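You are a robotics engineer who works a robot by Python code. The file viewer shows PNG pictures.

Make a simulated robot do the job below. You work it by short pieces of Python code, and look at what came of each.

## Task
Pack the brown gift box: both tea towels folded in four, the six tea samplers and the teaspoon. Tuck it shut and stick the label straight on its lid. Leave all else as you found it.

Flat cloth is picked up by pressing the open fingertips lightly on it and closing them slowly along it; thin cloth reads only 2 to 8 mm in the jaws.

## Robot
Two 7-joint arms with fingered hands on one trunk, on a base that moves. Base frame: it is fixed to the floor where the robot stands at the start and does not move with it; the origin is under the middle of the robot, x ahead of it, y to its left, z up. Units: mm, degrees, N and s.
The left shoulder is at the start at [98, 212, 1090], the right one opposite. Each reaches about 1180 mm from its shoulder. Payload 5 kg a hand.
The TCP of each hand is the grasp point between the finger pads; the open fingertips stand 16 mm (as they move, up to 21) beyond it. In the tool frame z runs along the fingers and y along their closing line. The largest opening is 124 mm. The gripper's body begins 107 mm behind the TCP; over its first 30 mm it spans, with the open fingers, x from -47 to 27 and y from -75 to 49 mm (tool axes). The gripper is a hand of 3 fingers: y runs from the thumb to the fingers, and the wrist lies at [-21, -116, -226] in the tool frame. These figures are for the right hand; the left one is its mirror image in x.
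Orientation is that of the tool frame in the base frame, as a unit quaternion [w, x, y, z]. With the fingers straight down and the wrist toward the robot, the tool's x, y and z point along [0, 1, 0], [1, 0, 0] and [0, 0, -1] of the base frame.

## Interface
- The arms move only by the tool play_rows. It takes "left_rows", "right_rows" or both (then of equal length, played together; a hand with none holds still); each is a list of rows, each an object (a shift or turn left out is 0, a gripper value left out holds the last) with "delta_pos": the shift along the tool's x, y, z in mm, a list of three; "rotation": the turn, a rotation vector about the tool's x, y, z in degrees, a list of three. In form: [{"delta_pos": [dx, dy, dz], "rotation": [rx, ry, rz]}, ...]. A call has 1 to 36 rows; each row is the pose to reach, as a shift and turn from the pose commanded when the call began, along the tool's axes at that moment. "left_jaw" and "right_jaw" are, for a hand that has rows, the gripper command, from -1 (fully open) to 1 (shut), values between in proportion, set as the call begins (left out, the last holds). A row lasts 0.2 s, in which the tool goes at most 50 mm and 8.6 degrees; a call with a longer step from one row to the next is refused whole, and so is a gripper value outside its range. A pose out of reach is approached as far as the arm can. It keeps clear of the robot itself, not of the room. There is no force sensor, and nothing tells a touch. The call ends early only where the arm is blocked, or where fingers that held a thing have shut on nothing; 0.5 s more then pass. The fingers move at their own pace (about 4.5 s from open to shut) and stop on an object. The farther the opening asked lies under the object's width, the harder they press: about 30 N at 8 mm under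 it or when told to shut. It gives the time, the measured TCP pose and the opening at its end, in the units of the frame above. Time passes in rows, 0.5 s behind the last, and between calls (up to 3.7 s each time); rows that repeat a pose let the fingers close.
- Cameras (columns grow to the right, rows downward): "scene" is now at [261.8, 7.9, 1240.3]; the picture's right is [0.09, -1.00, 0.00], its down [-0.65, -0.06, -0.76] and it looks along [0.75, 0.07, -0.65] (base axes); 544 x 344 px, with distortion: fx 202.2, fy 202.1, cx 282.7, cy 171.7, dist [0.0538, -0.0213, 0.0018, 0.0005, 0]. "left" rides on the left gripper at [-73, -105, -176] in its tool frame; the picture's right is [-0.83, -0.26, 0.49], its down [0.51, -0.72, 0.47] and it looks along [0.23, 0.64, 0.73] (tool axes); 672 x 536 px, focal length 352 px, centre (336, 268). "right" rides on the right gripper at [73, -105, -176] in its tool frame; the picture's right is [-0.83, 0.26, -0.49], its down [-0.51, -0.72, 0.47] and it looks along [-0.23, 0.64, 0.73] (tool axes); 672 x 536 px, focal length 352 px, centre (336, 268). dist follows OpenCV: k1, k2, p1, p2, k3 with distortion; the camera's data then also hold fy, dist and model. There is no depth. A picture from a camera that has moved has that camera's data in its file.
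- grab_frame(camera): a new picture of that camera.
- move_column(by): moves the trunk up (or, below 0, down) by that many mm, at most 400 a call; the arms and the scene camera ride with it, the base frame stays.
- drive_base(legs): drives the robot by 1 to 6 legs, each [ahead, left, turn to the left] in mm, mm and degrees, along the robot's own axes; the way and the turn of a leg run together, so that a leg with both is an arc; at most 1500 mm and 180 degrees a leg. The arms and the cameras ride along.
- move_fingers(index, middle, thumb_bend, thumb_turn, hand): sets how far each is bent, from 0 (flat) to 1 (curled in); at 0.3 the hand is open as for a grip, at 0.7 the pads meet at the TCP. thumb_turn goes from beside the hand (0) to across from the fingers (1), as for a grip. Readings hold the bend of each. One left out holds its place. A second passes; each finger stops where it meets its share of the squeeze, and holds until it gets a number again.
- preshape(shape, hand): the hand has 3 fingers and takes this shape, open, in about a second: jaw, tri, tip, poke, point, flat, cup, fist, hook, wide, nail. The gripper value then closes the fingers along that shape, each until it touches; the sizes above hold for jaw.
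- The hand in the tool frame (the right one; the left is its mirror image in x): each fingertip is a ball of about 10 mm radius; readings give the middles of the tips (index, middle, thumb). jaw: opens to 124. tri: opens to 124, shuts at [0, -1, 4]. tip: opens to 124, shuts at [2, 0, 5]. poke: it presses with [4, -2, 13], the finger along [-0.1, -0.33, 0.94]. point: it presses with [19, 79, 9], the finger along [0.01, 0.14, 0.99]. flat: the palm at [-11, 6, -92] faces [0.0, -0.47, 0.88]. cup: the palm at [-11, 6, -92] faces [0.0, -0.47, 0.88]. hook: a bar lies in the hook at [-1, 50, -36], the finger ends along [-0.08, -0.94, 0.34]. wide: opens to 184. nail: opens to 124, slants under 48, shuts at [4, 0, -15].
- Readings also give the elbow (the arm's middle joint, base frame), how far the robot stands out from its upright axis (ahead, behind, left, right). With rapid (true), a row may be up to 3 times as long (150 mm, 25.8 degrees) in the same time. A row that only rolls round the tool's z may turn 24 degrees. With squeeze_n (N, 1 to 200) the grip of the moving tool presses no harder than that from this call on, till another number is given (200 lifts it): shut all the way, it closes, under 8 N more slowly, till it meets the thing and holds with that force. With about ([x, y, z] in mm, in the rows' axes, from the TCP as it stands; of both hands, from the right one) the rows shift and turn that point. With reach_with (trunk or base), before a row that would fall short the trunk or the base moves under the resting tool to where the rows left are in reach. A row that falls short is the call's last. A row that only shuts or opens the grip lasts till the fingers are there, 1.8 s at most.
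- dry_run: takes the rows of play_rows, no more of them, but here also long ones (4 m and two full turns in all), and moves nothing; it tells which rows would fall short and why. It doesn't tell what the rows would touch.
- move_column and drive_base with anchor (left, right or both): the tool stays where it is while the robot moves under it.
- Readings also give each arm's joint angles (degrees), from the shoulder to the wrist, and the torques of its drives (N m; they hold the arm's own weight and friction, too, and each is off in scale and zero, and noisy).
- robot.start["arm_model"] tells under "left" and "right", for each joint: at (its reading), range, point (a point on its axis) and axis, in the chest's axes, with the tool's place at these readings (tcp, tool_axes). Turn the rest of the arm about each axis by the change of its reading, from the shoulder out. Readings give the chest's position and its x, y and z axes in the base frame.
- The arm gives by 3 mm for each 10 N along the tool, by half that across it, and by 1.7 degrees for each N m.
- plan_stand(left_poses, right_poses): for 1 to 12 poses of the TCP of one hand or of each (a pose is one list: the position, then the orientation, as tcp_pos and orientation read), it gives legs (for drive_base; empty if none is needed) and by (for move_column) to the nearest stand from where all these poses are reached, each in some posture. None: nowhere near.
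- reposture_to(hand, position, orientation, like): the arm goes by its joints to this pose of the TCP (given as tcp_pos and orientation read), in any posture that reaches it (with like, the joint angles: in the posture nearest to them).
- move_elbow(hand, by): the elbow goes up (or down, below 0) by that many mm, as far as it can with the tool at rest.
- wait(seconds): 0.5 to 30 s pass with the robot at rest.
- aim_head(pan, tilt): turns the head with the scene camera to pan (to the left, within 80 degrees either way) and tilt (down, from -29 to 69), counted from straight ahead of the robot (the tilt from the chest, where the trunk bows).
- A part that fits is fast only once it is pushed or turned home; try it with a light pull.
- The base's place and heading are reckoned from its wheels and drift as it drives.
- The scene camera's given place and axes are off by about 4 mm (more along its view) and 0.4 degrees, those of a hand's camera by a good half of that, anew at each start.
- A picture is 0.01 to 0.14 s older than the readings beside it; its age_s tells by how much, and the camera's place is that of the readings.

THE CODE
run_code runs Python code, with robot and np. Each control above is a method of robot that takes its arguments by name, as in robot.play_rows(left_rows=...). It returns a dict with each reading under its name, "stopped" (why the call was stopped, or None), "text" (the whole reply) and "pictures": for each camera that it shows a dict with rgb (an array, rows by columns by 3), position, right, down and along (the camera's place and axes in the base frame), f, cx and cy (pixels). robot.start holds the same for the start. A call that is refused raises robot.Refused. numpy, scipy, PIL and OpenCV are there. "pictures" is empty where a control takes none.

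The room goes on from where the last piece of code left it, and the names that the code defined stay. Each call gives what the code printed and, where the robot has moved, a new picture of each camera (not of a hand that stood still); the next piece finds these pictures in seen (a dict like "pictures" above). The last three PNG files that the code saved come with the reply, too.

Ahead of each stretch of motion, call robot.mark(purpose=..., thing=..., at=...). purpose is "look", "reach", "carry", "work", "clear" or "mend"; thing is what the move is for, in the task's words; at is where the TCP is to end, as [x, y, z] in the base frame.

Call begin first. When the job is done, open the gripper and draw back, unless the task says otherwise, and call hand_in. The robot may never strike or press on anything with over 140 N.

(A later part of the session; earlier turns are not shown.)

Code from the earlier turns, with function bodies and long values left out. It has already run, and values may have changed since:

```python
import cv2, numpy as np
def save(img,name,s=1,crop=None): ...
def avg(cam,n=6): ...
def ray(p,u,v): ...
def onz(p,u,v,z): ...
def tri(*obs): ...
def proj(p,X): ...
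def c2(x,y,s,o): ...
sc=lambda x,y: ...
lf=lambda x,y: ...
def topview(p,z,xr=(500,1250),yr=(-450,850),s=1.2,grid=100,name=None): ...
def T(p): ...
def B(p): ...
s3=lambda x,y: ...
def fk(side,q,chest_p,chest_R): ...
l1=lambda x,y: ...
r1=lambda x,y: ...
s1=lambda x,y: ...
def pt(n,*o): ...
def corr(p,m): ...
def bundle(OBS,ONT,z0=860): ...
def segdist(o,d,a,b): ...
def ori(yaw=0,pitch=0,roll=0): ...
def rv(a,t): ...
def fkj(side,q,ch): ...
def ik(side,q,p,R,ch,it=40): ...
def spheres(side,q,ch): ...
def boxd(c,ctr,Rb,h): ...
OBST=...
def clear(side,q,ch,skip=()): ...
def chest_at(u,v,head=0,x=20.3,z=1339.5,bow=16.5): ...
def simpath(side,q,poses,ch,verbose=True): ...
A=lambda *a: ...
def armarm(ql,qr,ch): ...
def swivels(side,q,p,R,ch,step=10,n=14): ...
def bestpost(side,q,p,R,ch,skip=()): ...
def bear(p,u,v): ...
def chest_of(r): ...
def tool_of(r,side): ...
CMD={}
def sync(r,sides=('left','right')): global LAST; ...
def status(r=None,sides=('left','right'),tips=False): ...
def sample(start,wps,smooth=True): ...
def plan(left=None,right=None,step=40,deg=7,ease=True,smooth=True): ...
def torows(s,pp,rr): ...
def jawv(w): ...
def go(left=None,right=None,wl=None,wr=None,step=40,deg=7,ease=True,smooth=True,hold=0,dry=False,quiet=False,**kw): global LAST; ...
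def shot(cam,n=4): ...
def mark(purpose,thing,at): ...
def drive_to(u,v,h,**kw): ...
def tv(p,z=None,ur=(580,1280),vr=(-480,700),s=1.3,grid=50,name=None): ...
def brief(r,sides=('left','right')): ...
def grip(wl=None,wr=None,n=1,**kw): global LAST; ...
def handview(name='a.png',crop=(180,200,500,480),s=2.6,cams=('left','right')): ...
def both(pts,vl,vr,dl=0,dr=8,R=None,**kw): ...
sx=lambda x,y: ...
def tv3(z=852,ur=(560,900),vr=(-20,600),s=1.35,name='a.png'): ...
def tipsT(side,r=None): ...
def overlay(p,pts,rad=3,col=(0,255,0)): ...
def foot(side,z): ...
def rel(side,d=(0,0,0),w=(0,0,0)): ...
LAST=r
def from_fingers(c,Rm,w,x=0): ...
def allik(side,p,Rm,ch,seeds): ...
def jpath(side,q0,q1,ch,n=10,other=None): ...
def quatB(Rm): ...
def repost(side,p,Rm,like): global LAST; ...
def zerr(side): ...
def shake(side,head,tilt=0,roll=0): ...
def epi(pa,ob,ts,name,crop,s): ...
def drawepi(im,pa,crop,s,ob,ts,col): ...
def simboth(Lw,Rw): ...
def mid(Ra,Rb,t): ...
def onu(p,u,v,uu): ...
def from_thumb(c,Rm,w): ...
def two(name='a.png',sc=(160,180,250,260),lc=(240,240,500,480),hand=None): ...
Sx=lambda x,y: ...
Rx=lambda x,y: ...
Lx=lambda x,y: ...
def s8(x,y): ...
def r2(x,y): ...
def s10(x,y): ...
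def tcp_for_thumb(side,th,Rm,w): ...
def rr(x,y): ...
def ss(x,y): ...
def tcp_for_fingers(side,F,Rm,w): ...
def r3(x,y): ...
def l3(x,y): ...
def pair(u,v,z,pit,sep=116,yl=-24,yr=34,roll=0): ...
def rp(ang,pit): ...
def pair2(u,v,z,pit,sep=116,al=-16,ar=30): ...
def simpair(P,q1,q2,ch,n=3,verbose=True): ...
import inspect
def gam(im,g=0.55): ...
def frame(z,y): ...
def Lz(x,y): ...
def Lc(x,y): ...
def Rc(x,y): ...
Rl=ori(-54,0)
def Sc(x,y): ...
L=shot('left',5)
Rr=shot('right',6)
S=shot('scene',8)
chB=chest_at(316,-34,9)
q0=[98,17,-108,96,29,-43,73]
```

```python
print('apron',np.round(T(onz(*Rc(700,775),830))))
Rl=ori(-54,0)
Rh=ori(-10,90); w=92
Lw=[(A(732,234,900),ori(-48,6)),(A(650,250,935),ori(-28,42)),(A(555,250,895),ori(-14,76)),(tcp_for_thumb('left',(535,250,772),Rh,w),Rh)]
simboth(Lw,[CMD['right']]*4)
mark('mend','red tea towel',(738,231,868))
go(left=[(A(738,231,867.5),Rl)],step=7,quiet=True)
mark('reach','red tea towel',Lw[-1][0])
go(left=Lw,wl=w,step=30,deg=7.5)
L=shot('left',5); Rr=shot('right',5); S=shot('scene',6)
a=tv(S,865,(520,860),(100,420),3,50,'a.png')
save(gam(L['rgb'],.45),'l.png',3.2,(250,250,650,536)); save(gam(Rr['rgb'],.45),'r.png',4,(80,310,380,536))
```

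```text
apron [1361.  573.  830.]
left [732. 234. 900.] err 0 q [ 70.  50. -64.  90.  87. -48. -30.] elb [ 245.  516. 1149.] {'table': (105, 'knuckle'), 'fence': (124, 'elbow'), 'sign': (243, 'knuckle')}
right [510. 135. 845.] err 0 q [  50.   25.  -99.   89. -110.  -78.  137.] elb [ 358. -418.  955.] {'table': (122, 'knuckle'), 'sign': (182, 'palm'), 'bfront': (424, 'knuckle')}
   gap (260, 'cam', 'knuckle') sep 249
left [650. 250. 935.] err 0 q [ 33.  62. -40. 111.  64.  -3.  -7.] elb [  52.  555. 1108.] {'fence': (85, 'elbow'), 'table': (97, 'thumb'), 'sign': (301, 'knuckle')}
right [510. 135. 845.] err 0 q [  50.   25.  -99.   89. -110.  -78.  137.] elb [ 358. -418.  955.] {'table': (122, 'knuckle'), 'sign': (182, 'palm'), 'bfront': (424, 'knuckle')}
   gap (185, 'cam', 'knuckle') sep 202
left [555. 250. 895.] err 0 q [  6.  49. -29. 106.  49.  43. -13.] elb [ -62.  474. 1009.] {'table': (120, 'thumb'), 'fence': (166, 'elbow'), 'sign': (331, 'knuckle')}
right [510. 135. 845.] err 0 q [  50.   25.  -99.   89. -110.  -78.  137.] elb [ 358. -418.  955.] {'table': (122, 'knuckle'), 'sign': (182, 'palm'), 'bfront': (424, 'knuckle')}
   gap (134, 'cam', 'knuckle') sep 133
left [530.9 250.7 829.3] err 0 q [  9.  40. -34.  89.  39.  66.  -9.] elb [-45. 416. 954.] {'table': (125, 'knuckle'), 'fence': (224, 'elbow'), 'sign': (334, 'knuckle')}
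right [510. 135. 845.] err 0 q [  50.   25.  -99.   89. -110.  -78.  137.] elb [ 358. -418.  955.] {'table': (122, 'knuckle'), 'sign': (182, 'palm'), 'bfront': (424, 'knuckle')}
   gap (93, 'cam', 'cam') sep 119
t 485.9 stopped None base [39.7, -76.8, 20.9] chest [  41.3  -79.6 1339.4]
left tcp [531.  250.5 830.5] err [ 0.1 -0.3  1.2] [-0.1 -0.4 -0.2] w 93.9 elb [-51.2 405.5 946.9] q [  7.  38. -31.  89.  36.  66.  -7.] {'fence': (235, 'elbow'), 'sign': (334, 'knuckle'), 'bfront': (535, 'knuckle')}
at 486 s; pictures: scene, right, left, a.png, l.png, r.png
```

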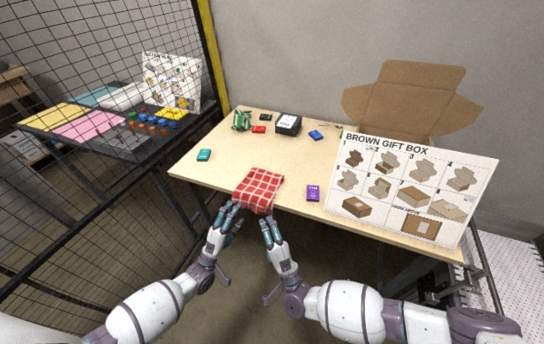

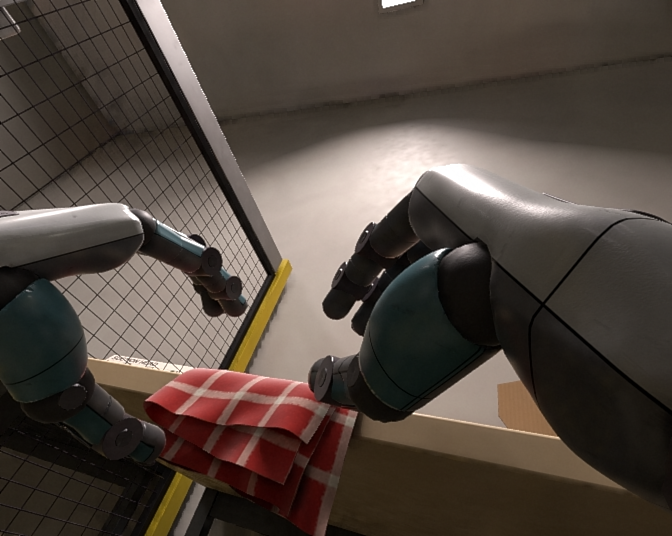

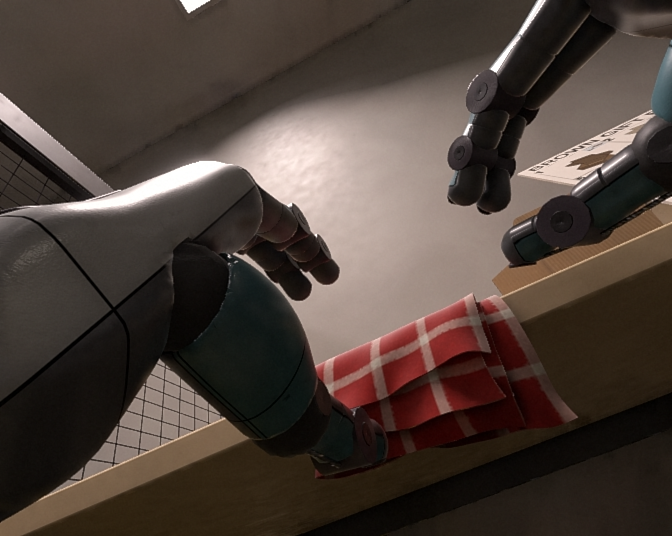

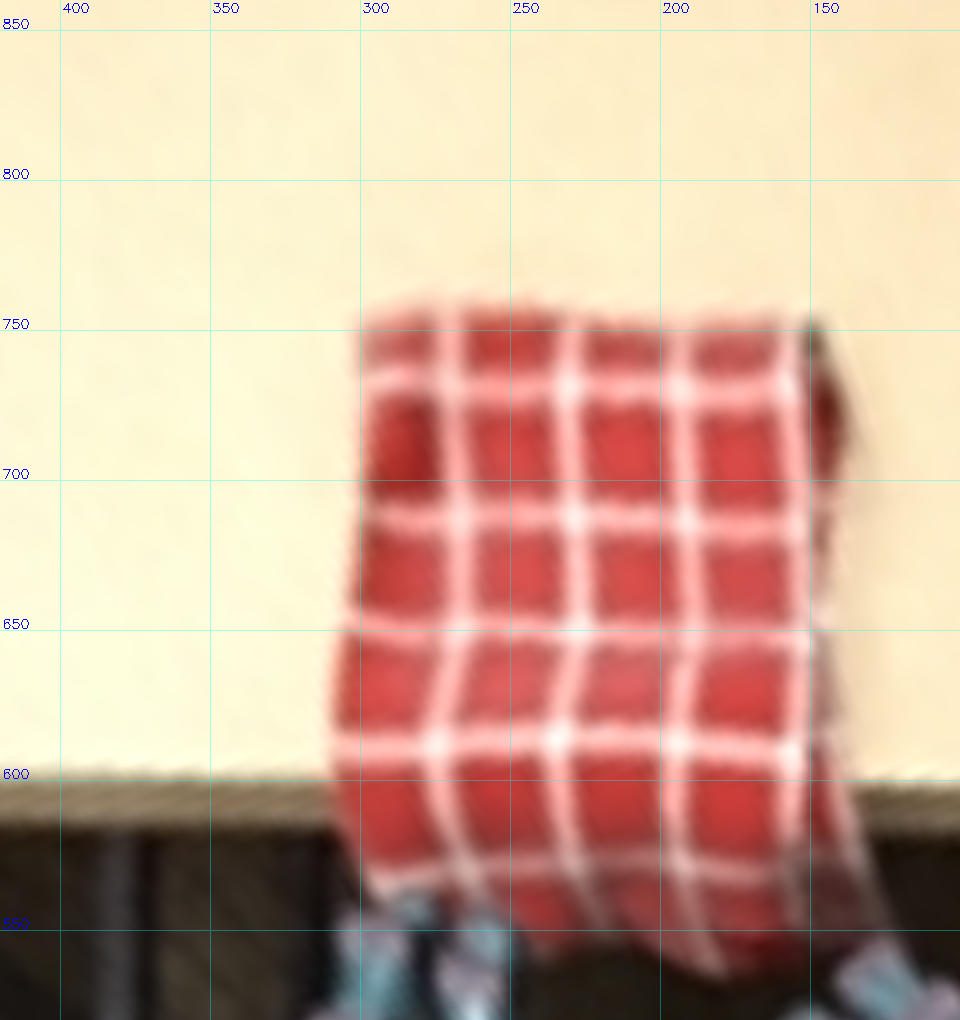

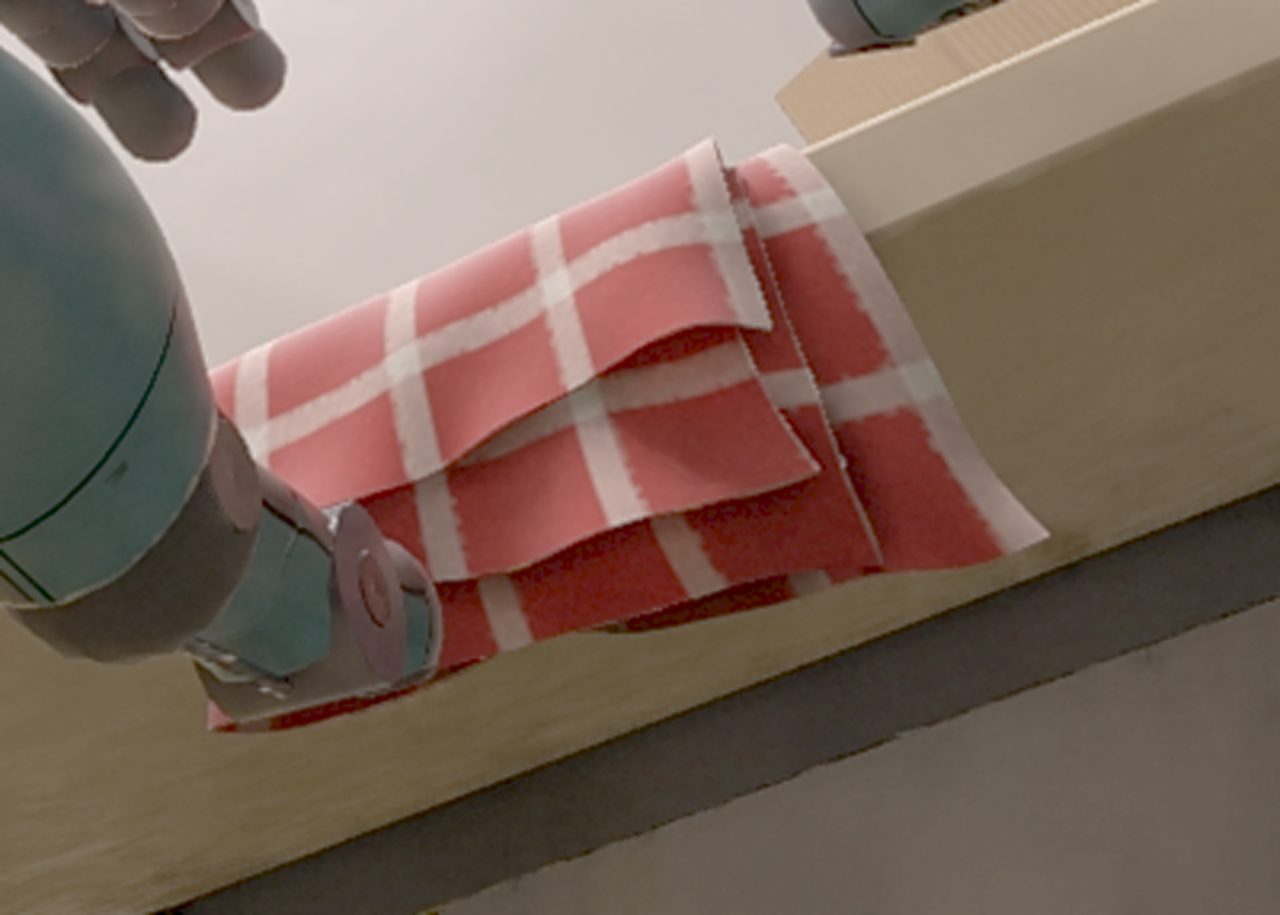

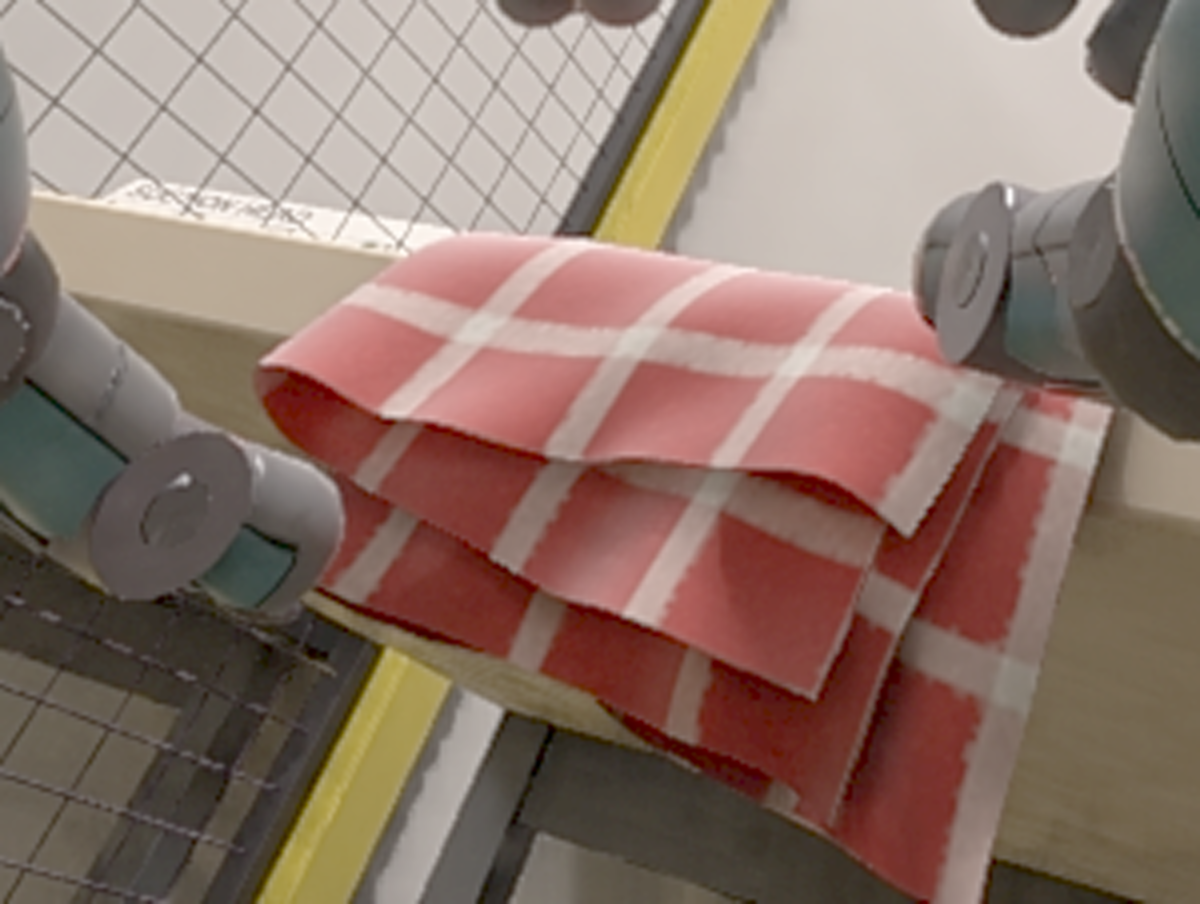

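```python
def Lc(x,y): return (L,250+x/3.2-.34,250+y/3.2-.34)
pt('L4 corner',Lc(772,328),Rc(908,537))
pt('L3 corner',Lc(820,468),Rc(815,698))
pt('L2 corner',Lc(882,567),Rc(832,828))
pt('L1 c1 edge',Lc(940,378),Rc(1028,690))
pt('L4 s2 hem',Lc(425,472),Rc(565,458))
pt('L3 s2 hem',Lc(450,580),Rc(507,567))
pt('L2 s2 hem',Lc(517,645),Rc(525,668))
pt('L2 s1 hem',Lc(710,592),Rc(683,738))
pt('L1 s1 hem',Lc(812,592),Rc(778,808))
print('L1 corner',np.round(onu(*Lc(1050,535),615)))
print('apron',np.round(T(onz(*Lc(900,632),830))))
```

```text
L4 corner [579.1 164.9 805. ] [3.4, 3.4]
L3 corner [576.6 171.2 777.7] [3.5, 3.5]
L2 corner [593.1 168.  762.8] [3.1, 3.1]
L1 c1 edge [590.8 140.4 788.6] [3.0, 3.0]
L4 s2 hem [580.8 239.7 805.4] [3.3, 3.3]
L3 s2 hem [583.4 242.6 785.3] [3.2, 3.2]
L2 s2 hem [592.8 235.8 772.2] [3.4, 3.4]
L2 s1 hem [589.9 198.1 768.4] [3.2, 3.2]
L1 s1 hem [598.4 180.7 763.7] [3.3, 3.3]
L1 corner [615. 134. 764.]
apron [1245.   70.  830.]
at 486 s; pictures: none, as the robot has not moved
```

```python
Rh=ori(-3,99); w=122
Lw=[(tcp_for_thumb('left',(560,232,742),Rh,w),Rh),(tcp_for_thumb('left',(626,224,738),Rh,w),Rh)]
Rw=[(A(505,115,845),ori(47,90)),(A(505,100,845),ori(50,90))]
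simboth(Lw,Rw)
mark('reach','red tea towel',Lw[-1][0])
go(left=Lw,right=Rw,wl=w,step=14)
print(tipsT('left'))
L=shot('left',4); Rr=shot('right',4)
save(gam(L['rgb'],.45),'l.png',3.2,(250,200,650,536)); save(gam(Rr['rgb'],.45),'r.png',3.4,(30,250,380,536))
```

```text
left [544.6 232.8 812.8] err 0 q [ 11.  29. -31.  80.  33.  76. -11.] elb [-20. 345. 906.] {'table': (116, 'knuckle'), 'fence': (295, 'elbow'), 'sign': (307, 'knuckle')}
right [505. 115. 845.] err 0 q [  51.   28. -100.   91. -111.  -78.  140.] elb [ 362. -439.  966.] {'table': (124, 'knuckle'), 'sign': (172, 'knuckle'), 'bfront': (417, 'knuckle')}
   gap (99, 'cam', 'cam') sep 128
left [610.6 224.8 808.8] err 0 q [ 18.  25. -32.  72.  32.  74.  -9.] elb [ 38. 325. 894.] {'table': (50, 'knuckle'), 'sign': (272, 'knuckle'), 'fence': (315, 'elbow')}
right [505. 100. 845.] err 0 q [  52.   30. -102.   91. -113.  -78.  144.] elb [ 368. -453.  977.] {'table': (120, 'knuckle'), 'sign': (161, 'knuckle'), 'bfront': (408, 'knuckle')}
   gap (118, 'cam', 'thumb') sep 167
t 488.0 stopped None base [39.7, -76.8, 20.9] chest [  40.9  -79.4 1340. ]
left tcp [610.1 224.9 809.4] err [-0.5  0.1  0.6] [-0.  -0.2  0. ] w 117.4 elb [ 38.7 325.9 895. ] q [ 18.  26. -33.  72.  32.  75.  -9.] {'sign': (272, 'knuckle'), 'fence': (314, 'elbow'), 'bfront': (456, 'knuckle')}
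right tcp [504.3  99.5 845.4] err [-0.7 -0.5  0.4] [-0.1  0.1 -0.2] w 26.9 elb [ 370.1 -452.9  979.1] q [  52.   30. -102.   91. -112.  -78.  143.] {'sign': (162, 'knuckle'), 'bfront': (410, 'knuckle'), 'bleft': (410, 'knuckle')}
[[602.9 216.6 879.5]
 [604.6 241.2 880.3]
 [623.2 224.5 739.8]]
at 488 s; pictures: scene, right, left, l.png, r.png
```

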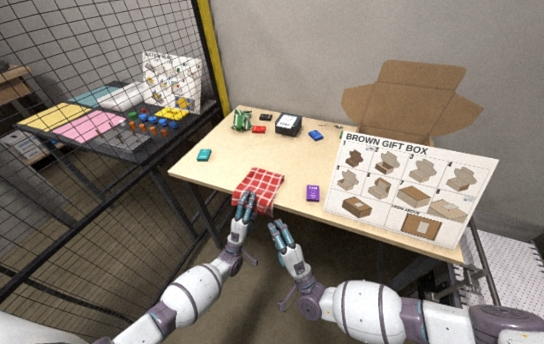

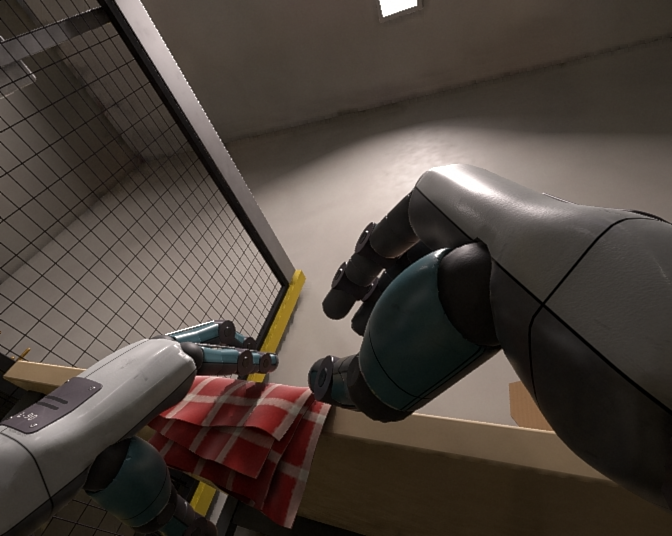

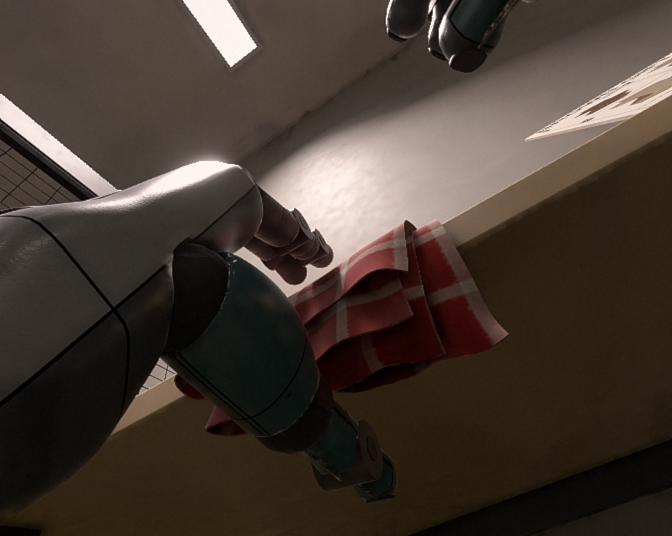

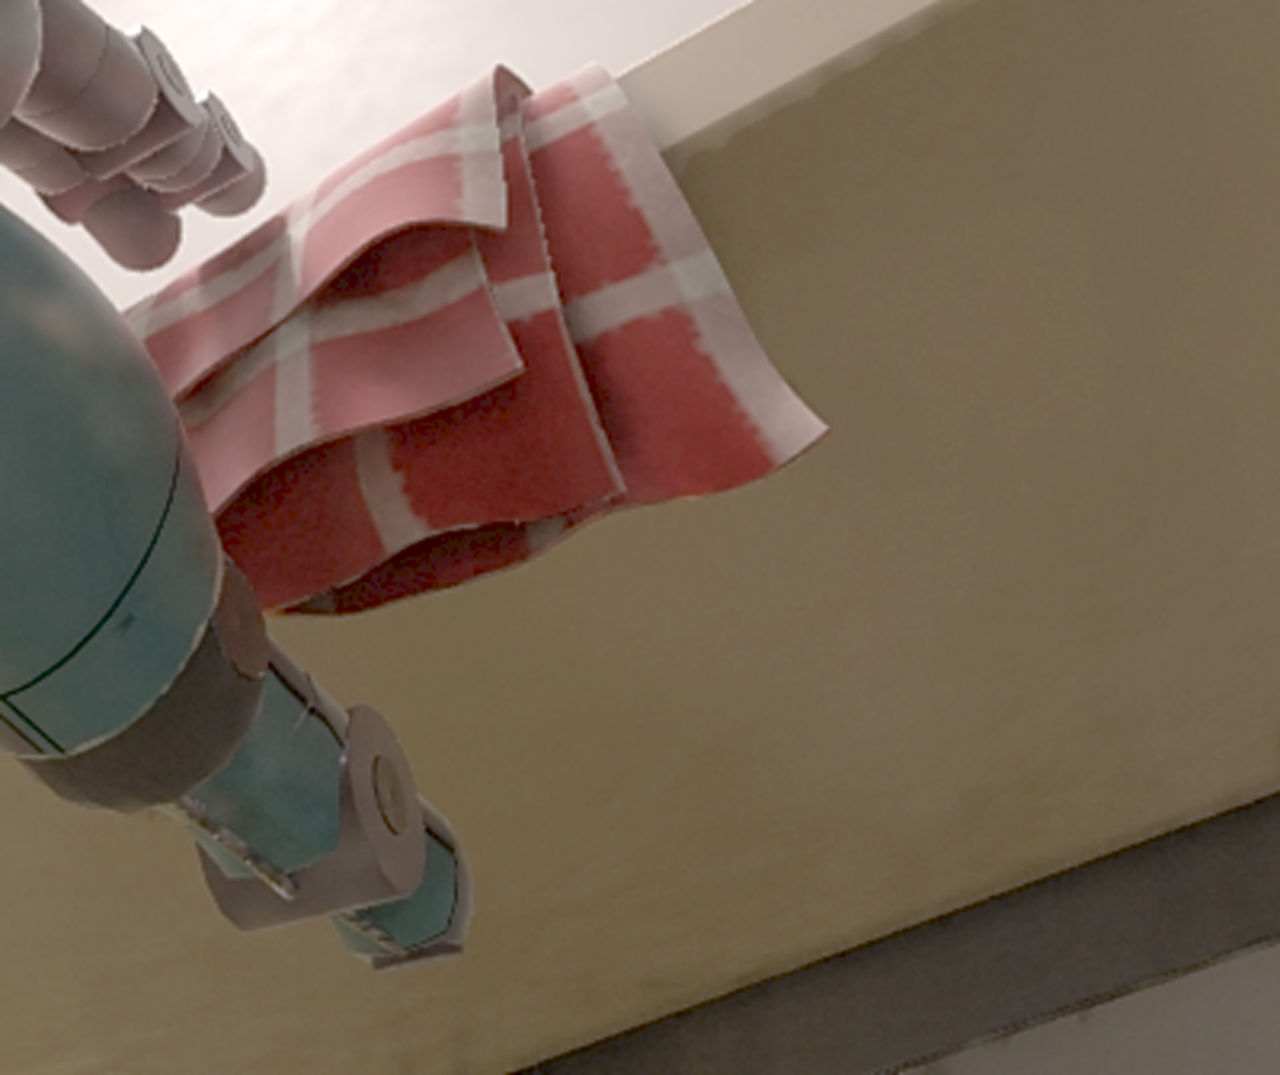

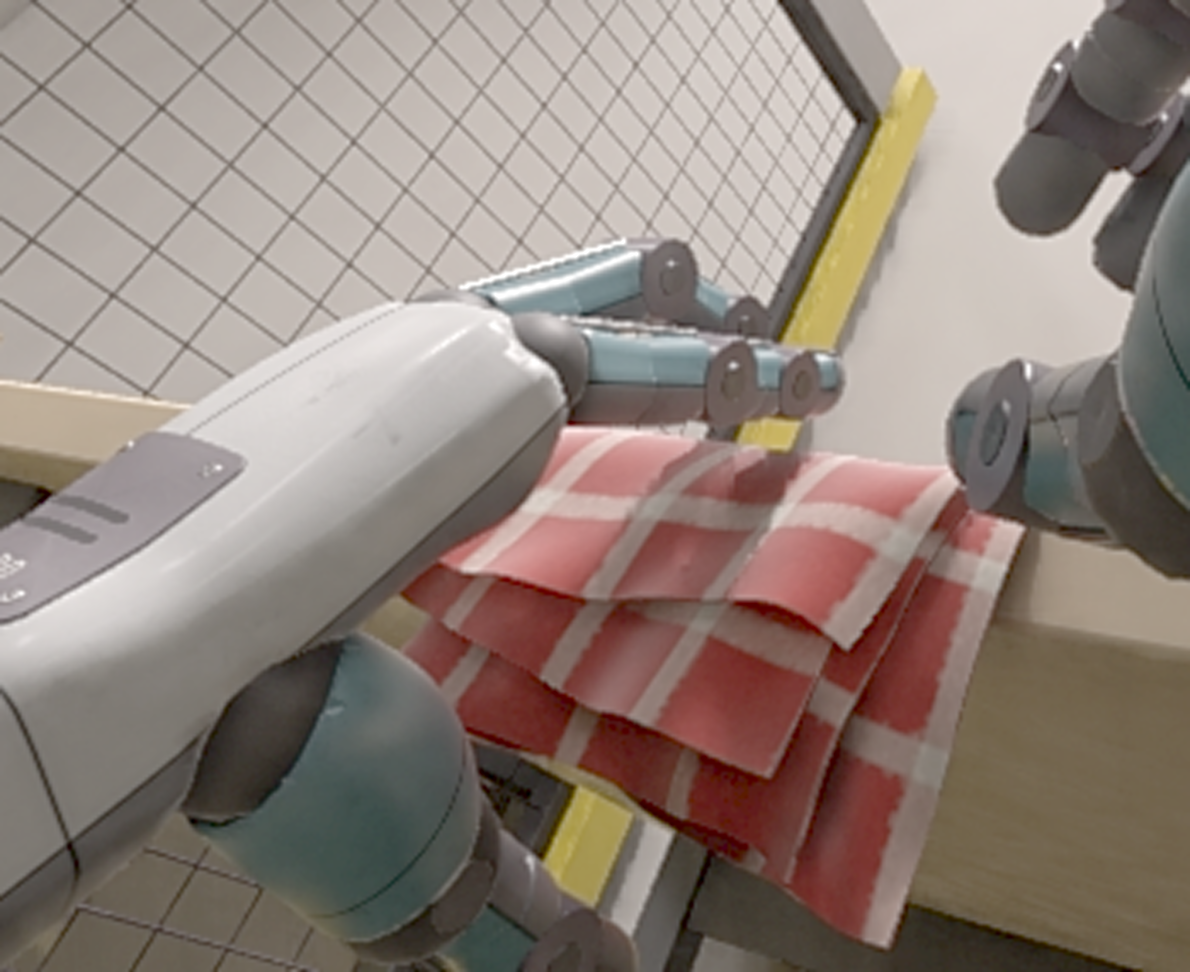

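```python
mark('reach','red tea towel',(572,224,872))
def th(side,p,Rm,w): return (tcp_for_thumb(side,p,Rm,w),Rm)
go(left=[th('left',(623,224,762),ori(-3,98),102),th('left',(607,224,786),ori(-3,96),84)],wl=84,step=5.5,ease=False,quiet=True)
go(left=[th('left',(585,224,804),ori(-3,94),66),th('left',(567,224,828),ori(-3,92),48)],wl=48,step=7,ease=False,quiet=True)
go(left=[th('left',(566,224,846),ori(-3,90),36),th('left',(577,224,857),ori(-3,88),26)],wl=26,step=5.5,ease=False)
print(tipsT('left'))
L=shot('left',4); Rr=shot('right',4)
save(gam(L['rgb'],.45),'l.png',3.6,(200,250,560,536)); save(gam(Rr['rgb'],.45),'r.png',3.8,(30,250,350,500))
```

```text
t 493.3 stopped None base [39.7, -76.8, 20.9] chest [  40.8  -79.5 1339.8]
left tcp [573.2 224.4 882.2] err [-0.5  0.3  0.8] [ 0.2  0.  -0.1] w 27.2 elb [-53.  376.1 929.1] q [  7.  34. -27.  98.  41.  53. -19.] {'fence': (264, 'elbow'), 'sign': (287, 'knuckle'), 'bfront': (479, 'knuckle')}
[[579.  216.2 903.2]
 [579.3 240.1 905.3]
 [575.2 224.7 859.2]]
at 494 s; pictures: scene, left, l.png, r.png
```

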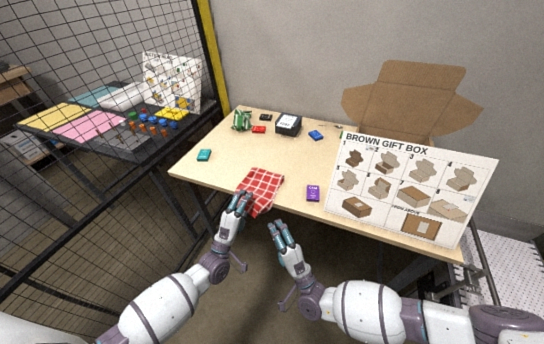

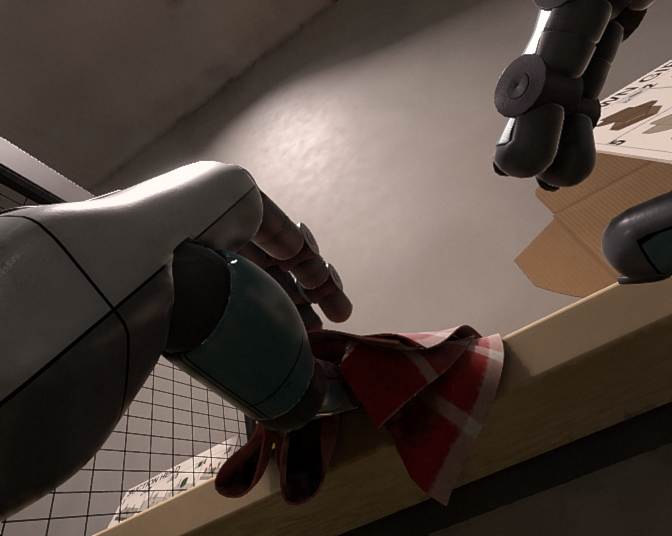

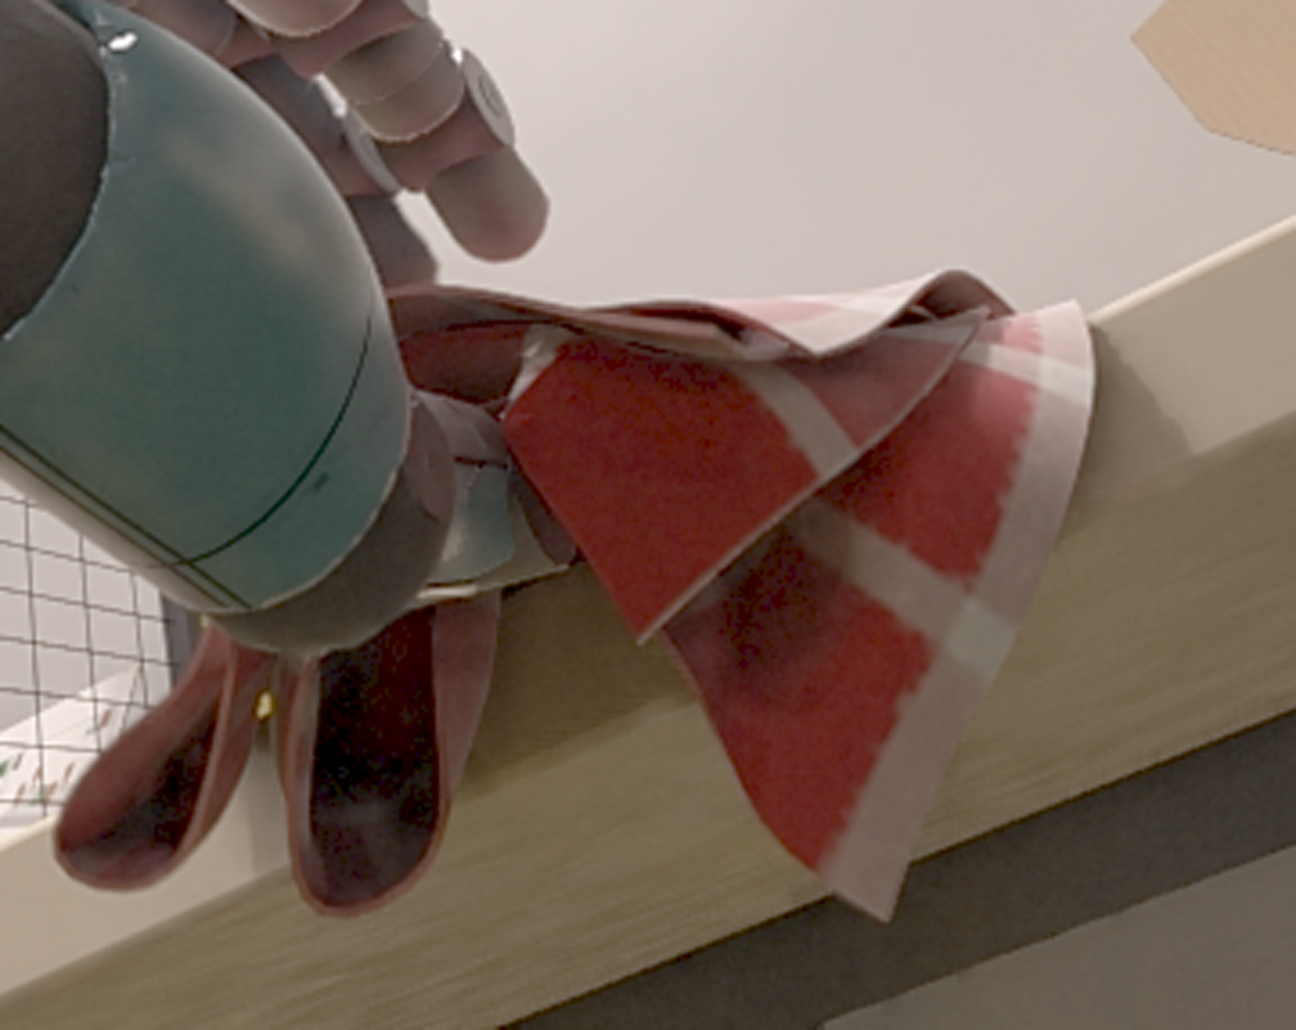

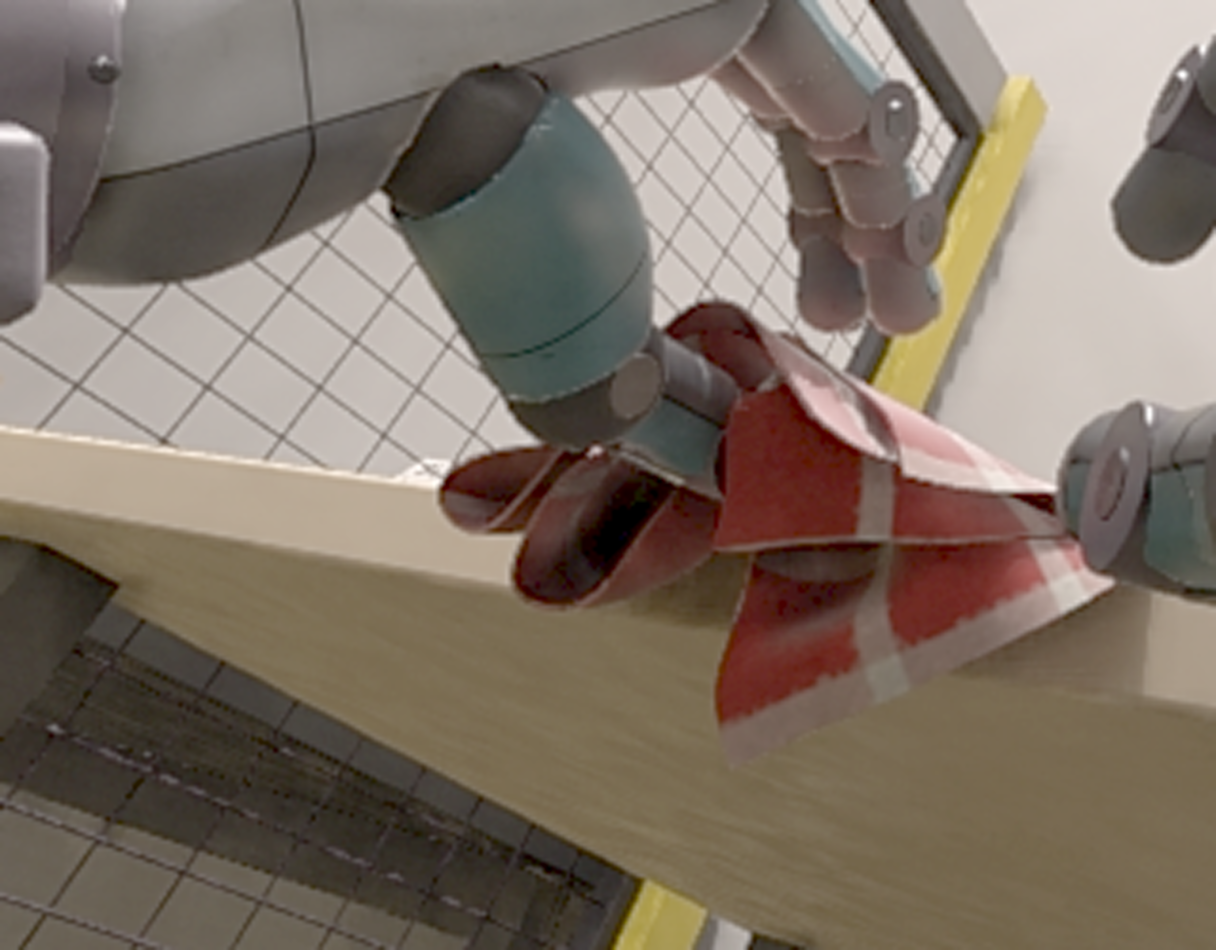

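```python
go(left=[th('left',(583,224,862),ori(-3,88),2)],wl=0,step=1.8,ease=False,hold=3)
print(tipsT('left'))
L=shot('left',4); Rr=shot('right',4); S=shot('scene',4)
a=tv(S,865,(520,860),(100,420),3,50,'a.png')
save(gam(L['rgb'],.45),'l.png',3.6,(200,250,560,536)); save(gam(Rr['rgb'],.45),'r.png',3.8,(30,250,350,500))
```

```text
t 495.9 stopped None base [39.7, -76.8, 20.9] chest [  41.   -79.6 1339.8]
left tcp [578.8 224.  875.1] err [-0.5 -0.2  0.7] [ 0.2  0.  -0.1] w 0.0 elb [-46.5 373.9 926. ] q [  8.  33. -27.  97.  41.  54. -18.] {'fence': (266, 'elbow'), 'sign': (283, 'knuckle'), 'bfront': (475, 'knuckle')}
[[584.  214.4 879. ]
 [586.1 240.2 882.4]
 [582.9 225.5 861.9]]
at 496 s; pictures: scene, left, a.png, l.png, r.png
```

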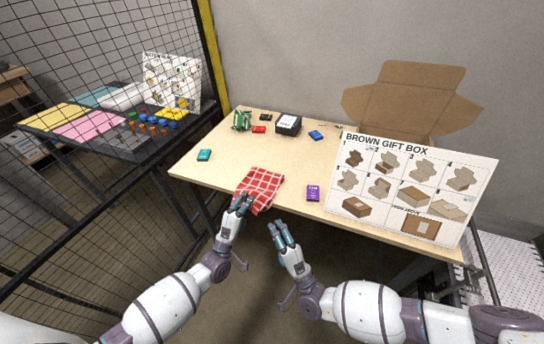

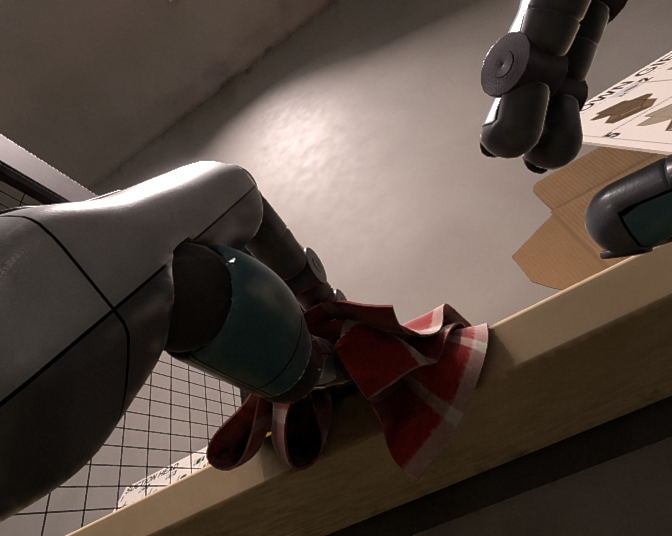

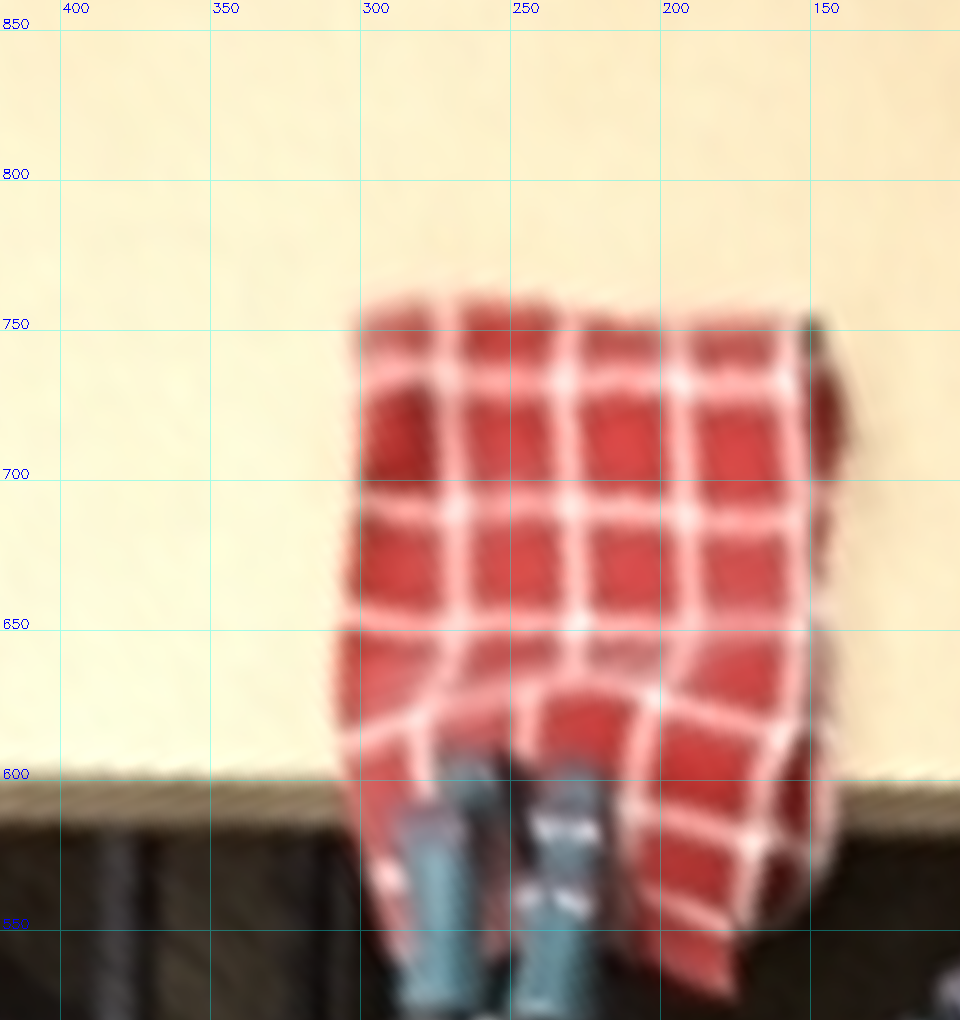

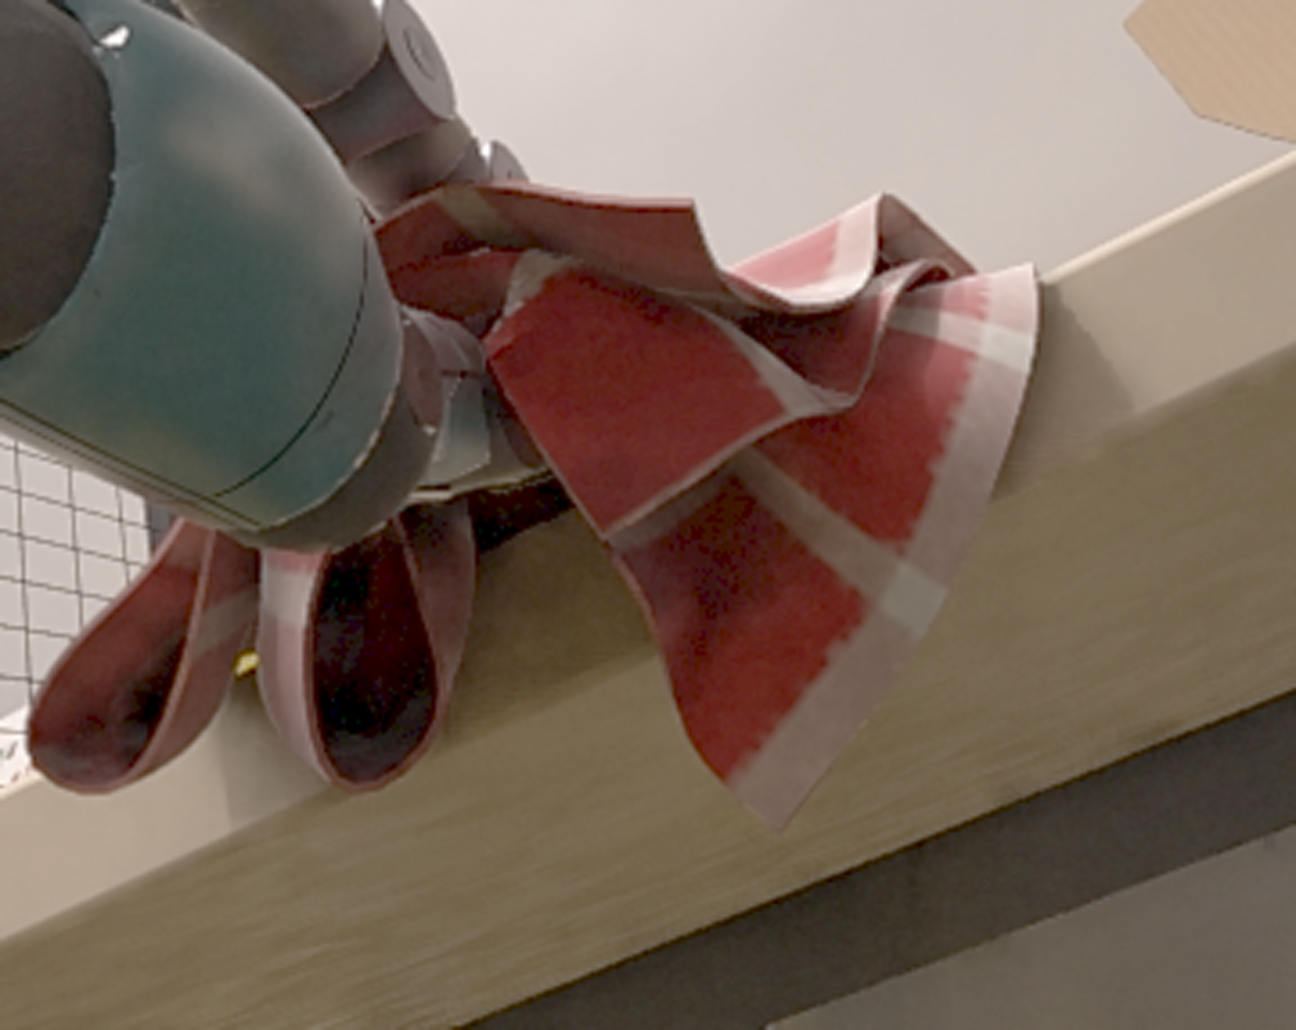

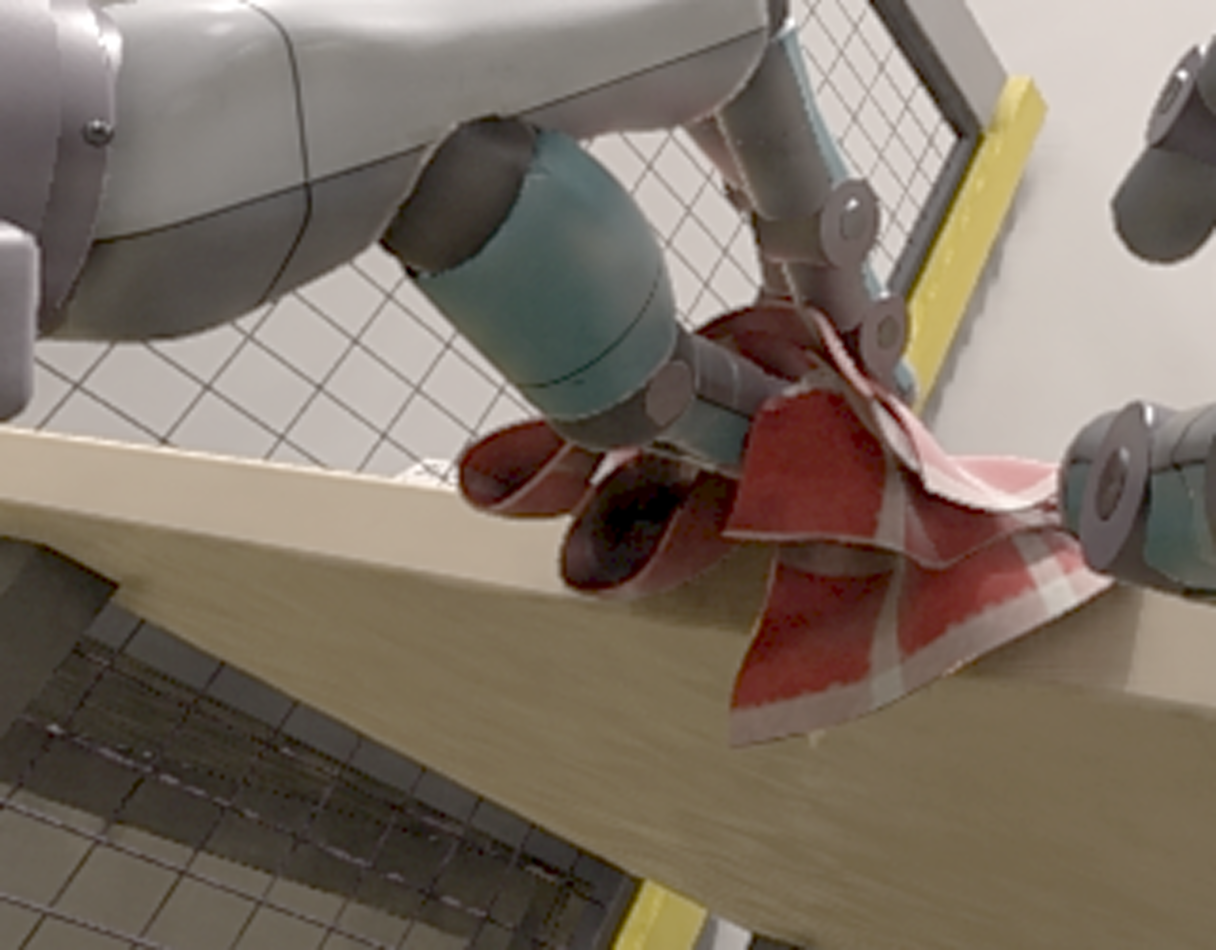

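```python
Lw=[(A(605,224,940),ori(-5,70)),(A(680,222,1030),ori(-14,40)),(A(730,205,1110),ori(-35,14)),(A(700,110,1190),ori(-62,2)),(A(680,-10,1205),ori(-76,0))]
Rw=[(A(470,40,900),ori(48,78)),(A(500,-30,1010),ori(46,56)),(A(560,-170,1170),ori(50,30)),(A(610,-420,1270),ori(58,12)),(A(622,-630,1268),ori(65,11))]
simboth(Lw,Rw)
ch=chest_of(LAST)
ql=simpath('left',LAST['left_joint angles'],Lw,ch,False); qr=simpath('right',LAST['right_joint angles'],Rw,ch,False)
for d in (90,180,275):
    c=chest_at(41+d*0.988,-79+d*0.156,9); print(d,clear('left',ql,c),clear('right',qr,c),np.round(fkj('left',ql,c)[0]),np.round(fkj('right',qr,c)[0]))
```

```text
left [605. 224. 940.] err 0 q [  3.  32. -14. 115.  58.  18. -33.] elb [-75. 365. 927.] {'table': (97, 'thumb'), 'fence': (275, 'elbow'), 'sign': (287, 'thumb')}
right [470.  40. 900.] err 0 q [  52.   44. -102.  114. -102.  -67.  131.] elb [ 352. -552. 1030.] {'table': (173, 'knuckle'), 'sign': (194, 'knuckle'), 'bfront': (427, 'knuckle')}
   gap (135, 'cam', 'knuckle') sep 232
left [ 680.  222. 1030.] err 0 q [ 24.   9.   7. 122.  39. -58. -22.] elb [106. 225. 870.] {'table': (190, 'thumb'), 'sign': (274, 'knuckle'), 'fence': (374, 'fore')}
right [ 500.  -30. 1010.] err 0 q [ 63.  62. -97. 139. -62. -49. 108.] elb [ 343. -654. 1154.] {'table': (216, 'thumb'), 'sign': (222, 'knuckle'), 'bfront': (391, 'knuckle')}
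   gap (213, 'cam', 'knuckle') sep 310
left [ 730.  205. 1110.] err 0 q [ 52.  19.  -5. 106.  51. -92. -19.] elb [292. 331. 988.] {'sign': (239, 'knuckle'), 'table': (242, 'fore'), 'fence': (309, 'elbow')}
right [ 560. -170. 1170.] err 13 q [ 156.   82. -146.  142.   44.  -20.   49.] elb [ 249. -737. 1380.] {'sign': (230, 'knuckle'), 'table': (357, 'thumb'), 'bfront': (388, 'knuckle')}
   gap (359, 'cam', 'knuckle') sep 416
left [ 700.  110. 1190.] err 0 q [  68.   15.  -15.  100.   64. -110.  -25.] elb [ 387.  310. 1073.] {'sign': (190, 'knuckle'), 'table': (227, 'elbow'), 'fence': (330, 'elbow')}
right [ 610. -420. 1270.] err 0 q [ 169.   97. -130.  116.  115.  -67.  -26.] elb [ 179. -756. 1299.] {'sign': (259, 'knuckle'), 'bfront': (429, 'knuckle'), 'bright': (429, 'knuckle')}
   gap (461, 'knuckle', 'knuckle') sep 544
left [ 680.  -10. 1205.] err 0 q [  72.    7.  -23.   99.   67. -113.  -26.] elb [ 423.  242. 1090.] {'sign': (164, 'knuckle'), 'table': (216, 'elbow'), 'bfront': (339, 'knuckle')}
right [ 622. -630. 1268.] err 0 q [ 169.   98. -127.   90.  123.  -89.  -54.] elb [ 171. -756. 1287.] {'sign': (289, 'knuckle'), 'flaps': (460, 'knuckle'), 'bfront': (471, 'knuckle')}
   gap (476, 'upper', 'upper') sep 626
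90 {'sign': (142, 'knuckle'), 'table': (164, 'elbow'), 'lid': (257, 'knuckle')} {'sign': (246, 'knuckle'), 'flaps': (364, 'knuckle'), 'lid': (378, 'knuckle')} [ 789.    4. 1205.] [ 728. -616. 1267.]
180 {'table': (154, 'elbow'), 'sign': (173, 'knuckle'), 'lid': (183, 'knuckle')} {'sign': (238, 'knuckle'), 'flaps': (288, 'knuckle'), 'lid': (301, 'knuckle')} [ 878.   18. 1205.] [ 817. -602. 1267.]
275 {'flaps': (116, 'knuckle'), 'lid': (123, 'knuckle'), 'table': (154, 'elbow')} {'flaps': (219, 'knuckle'), 'lid': (228, 'knuckle'), 'sign': (261, 'knuckle')} [ 972.   33. 1205.] [ 911. -587. 1267.]
at 496 s; pictures: none, as the robot has not moved
```

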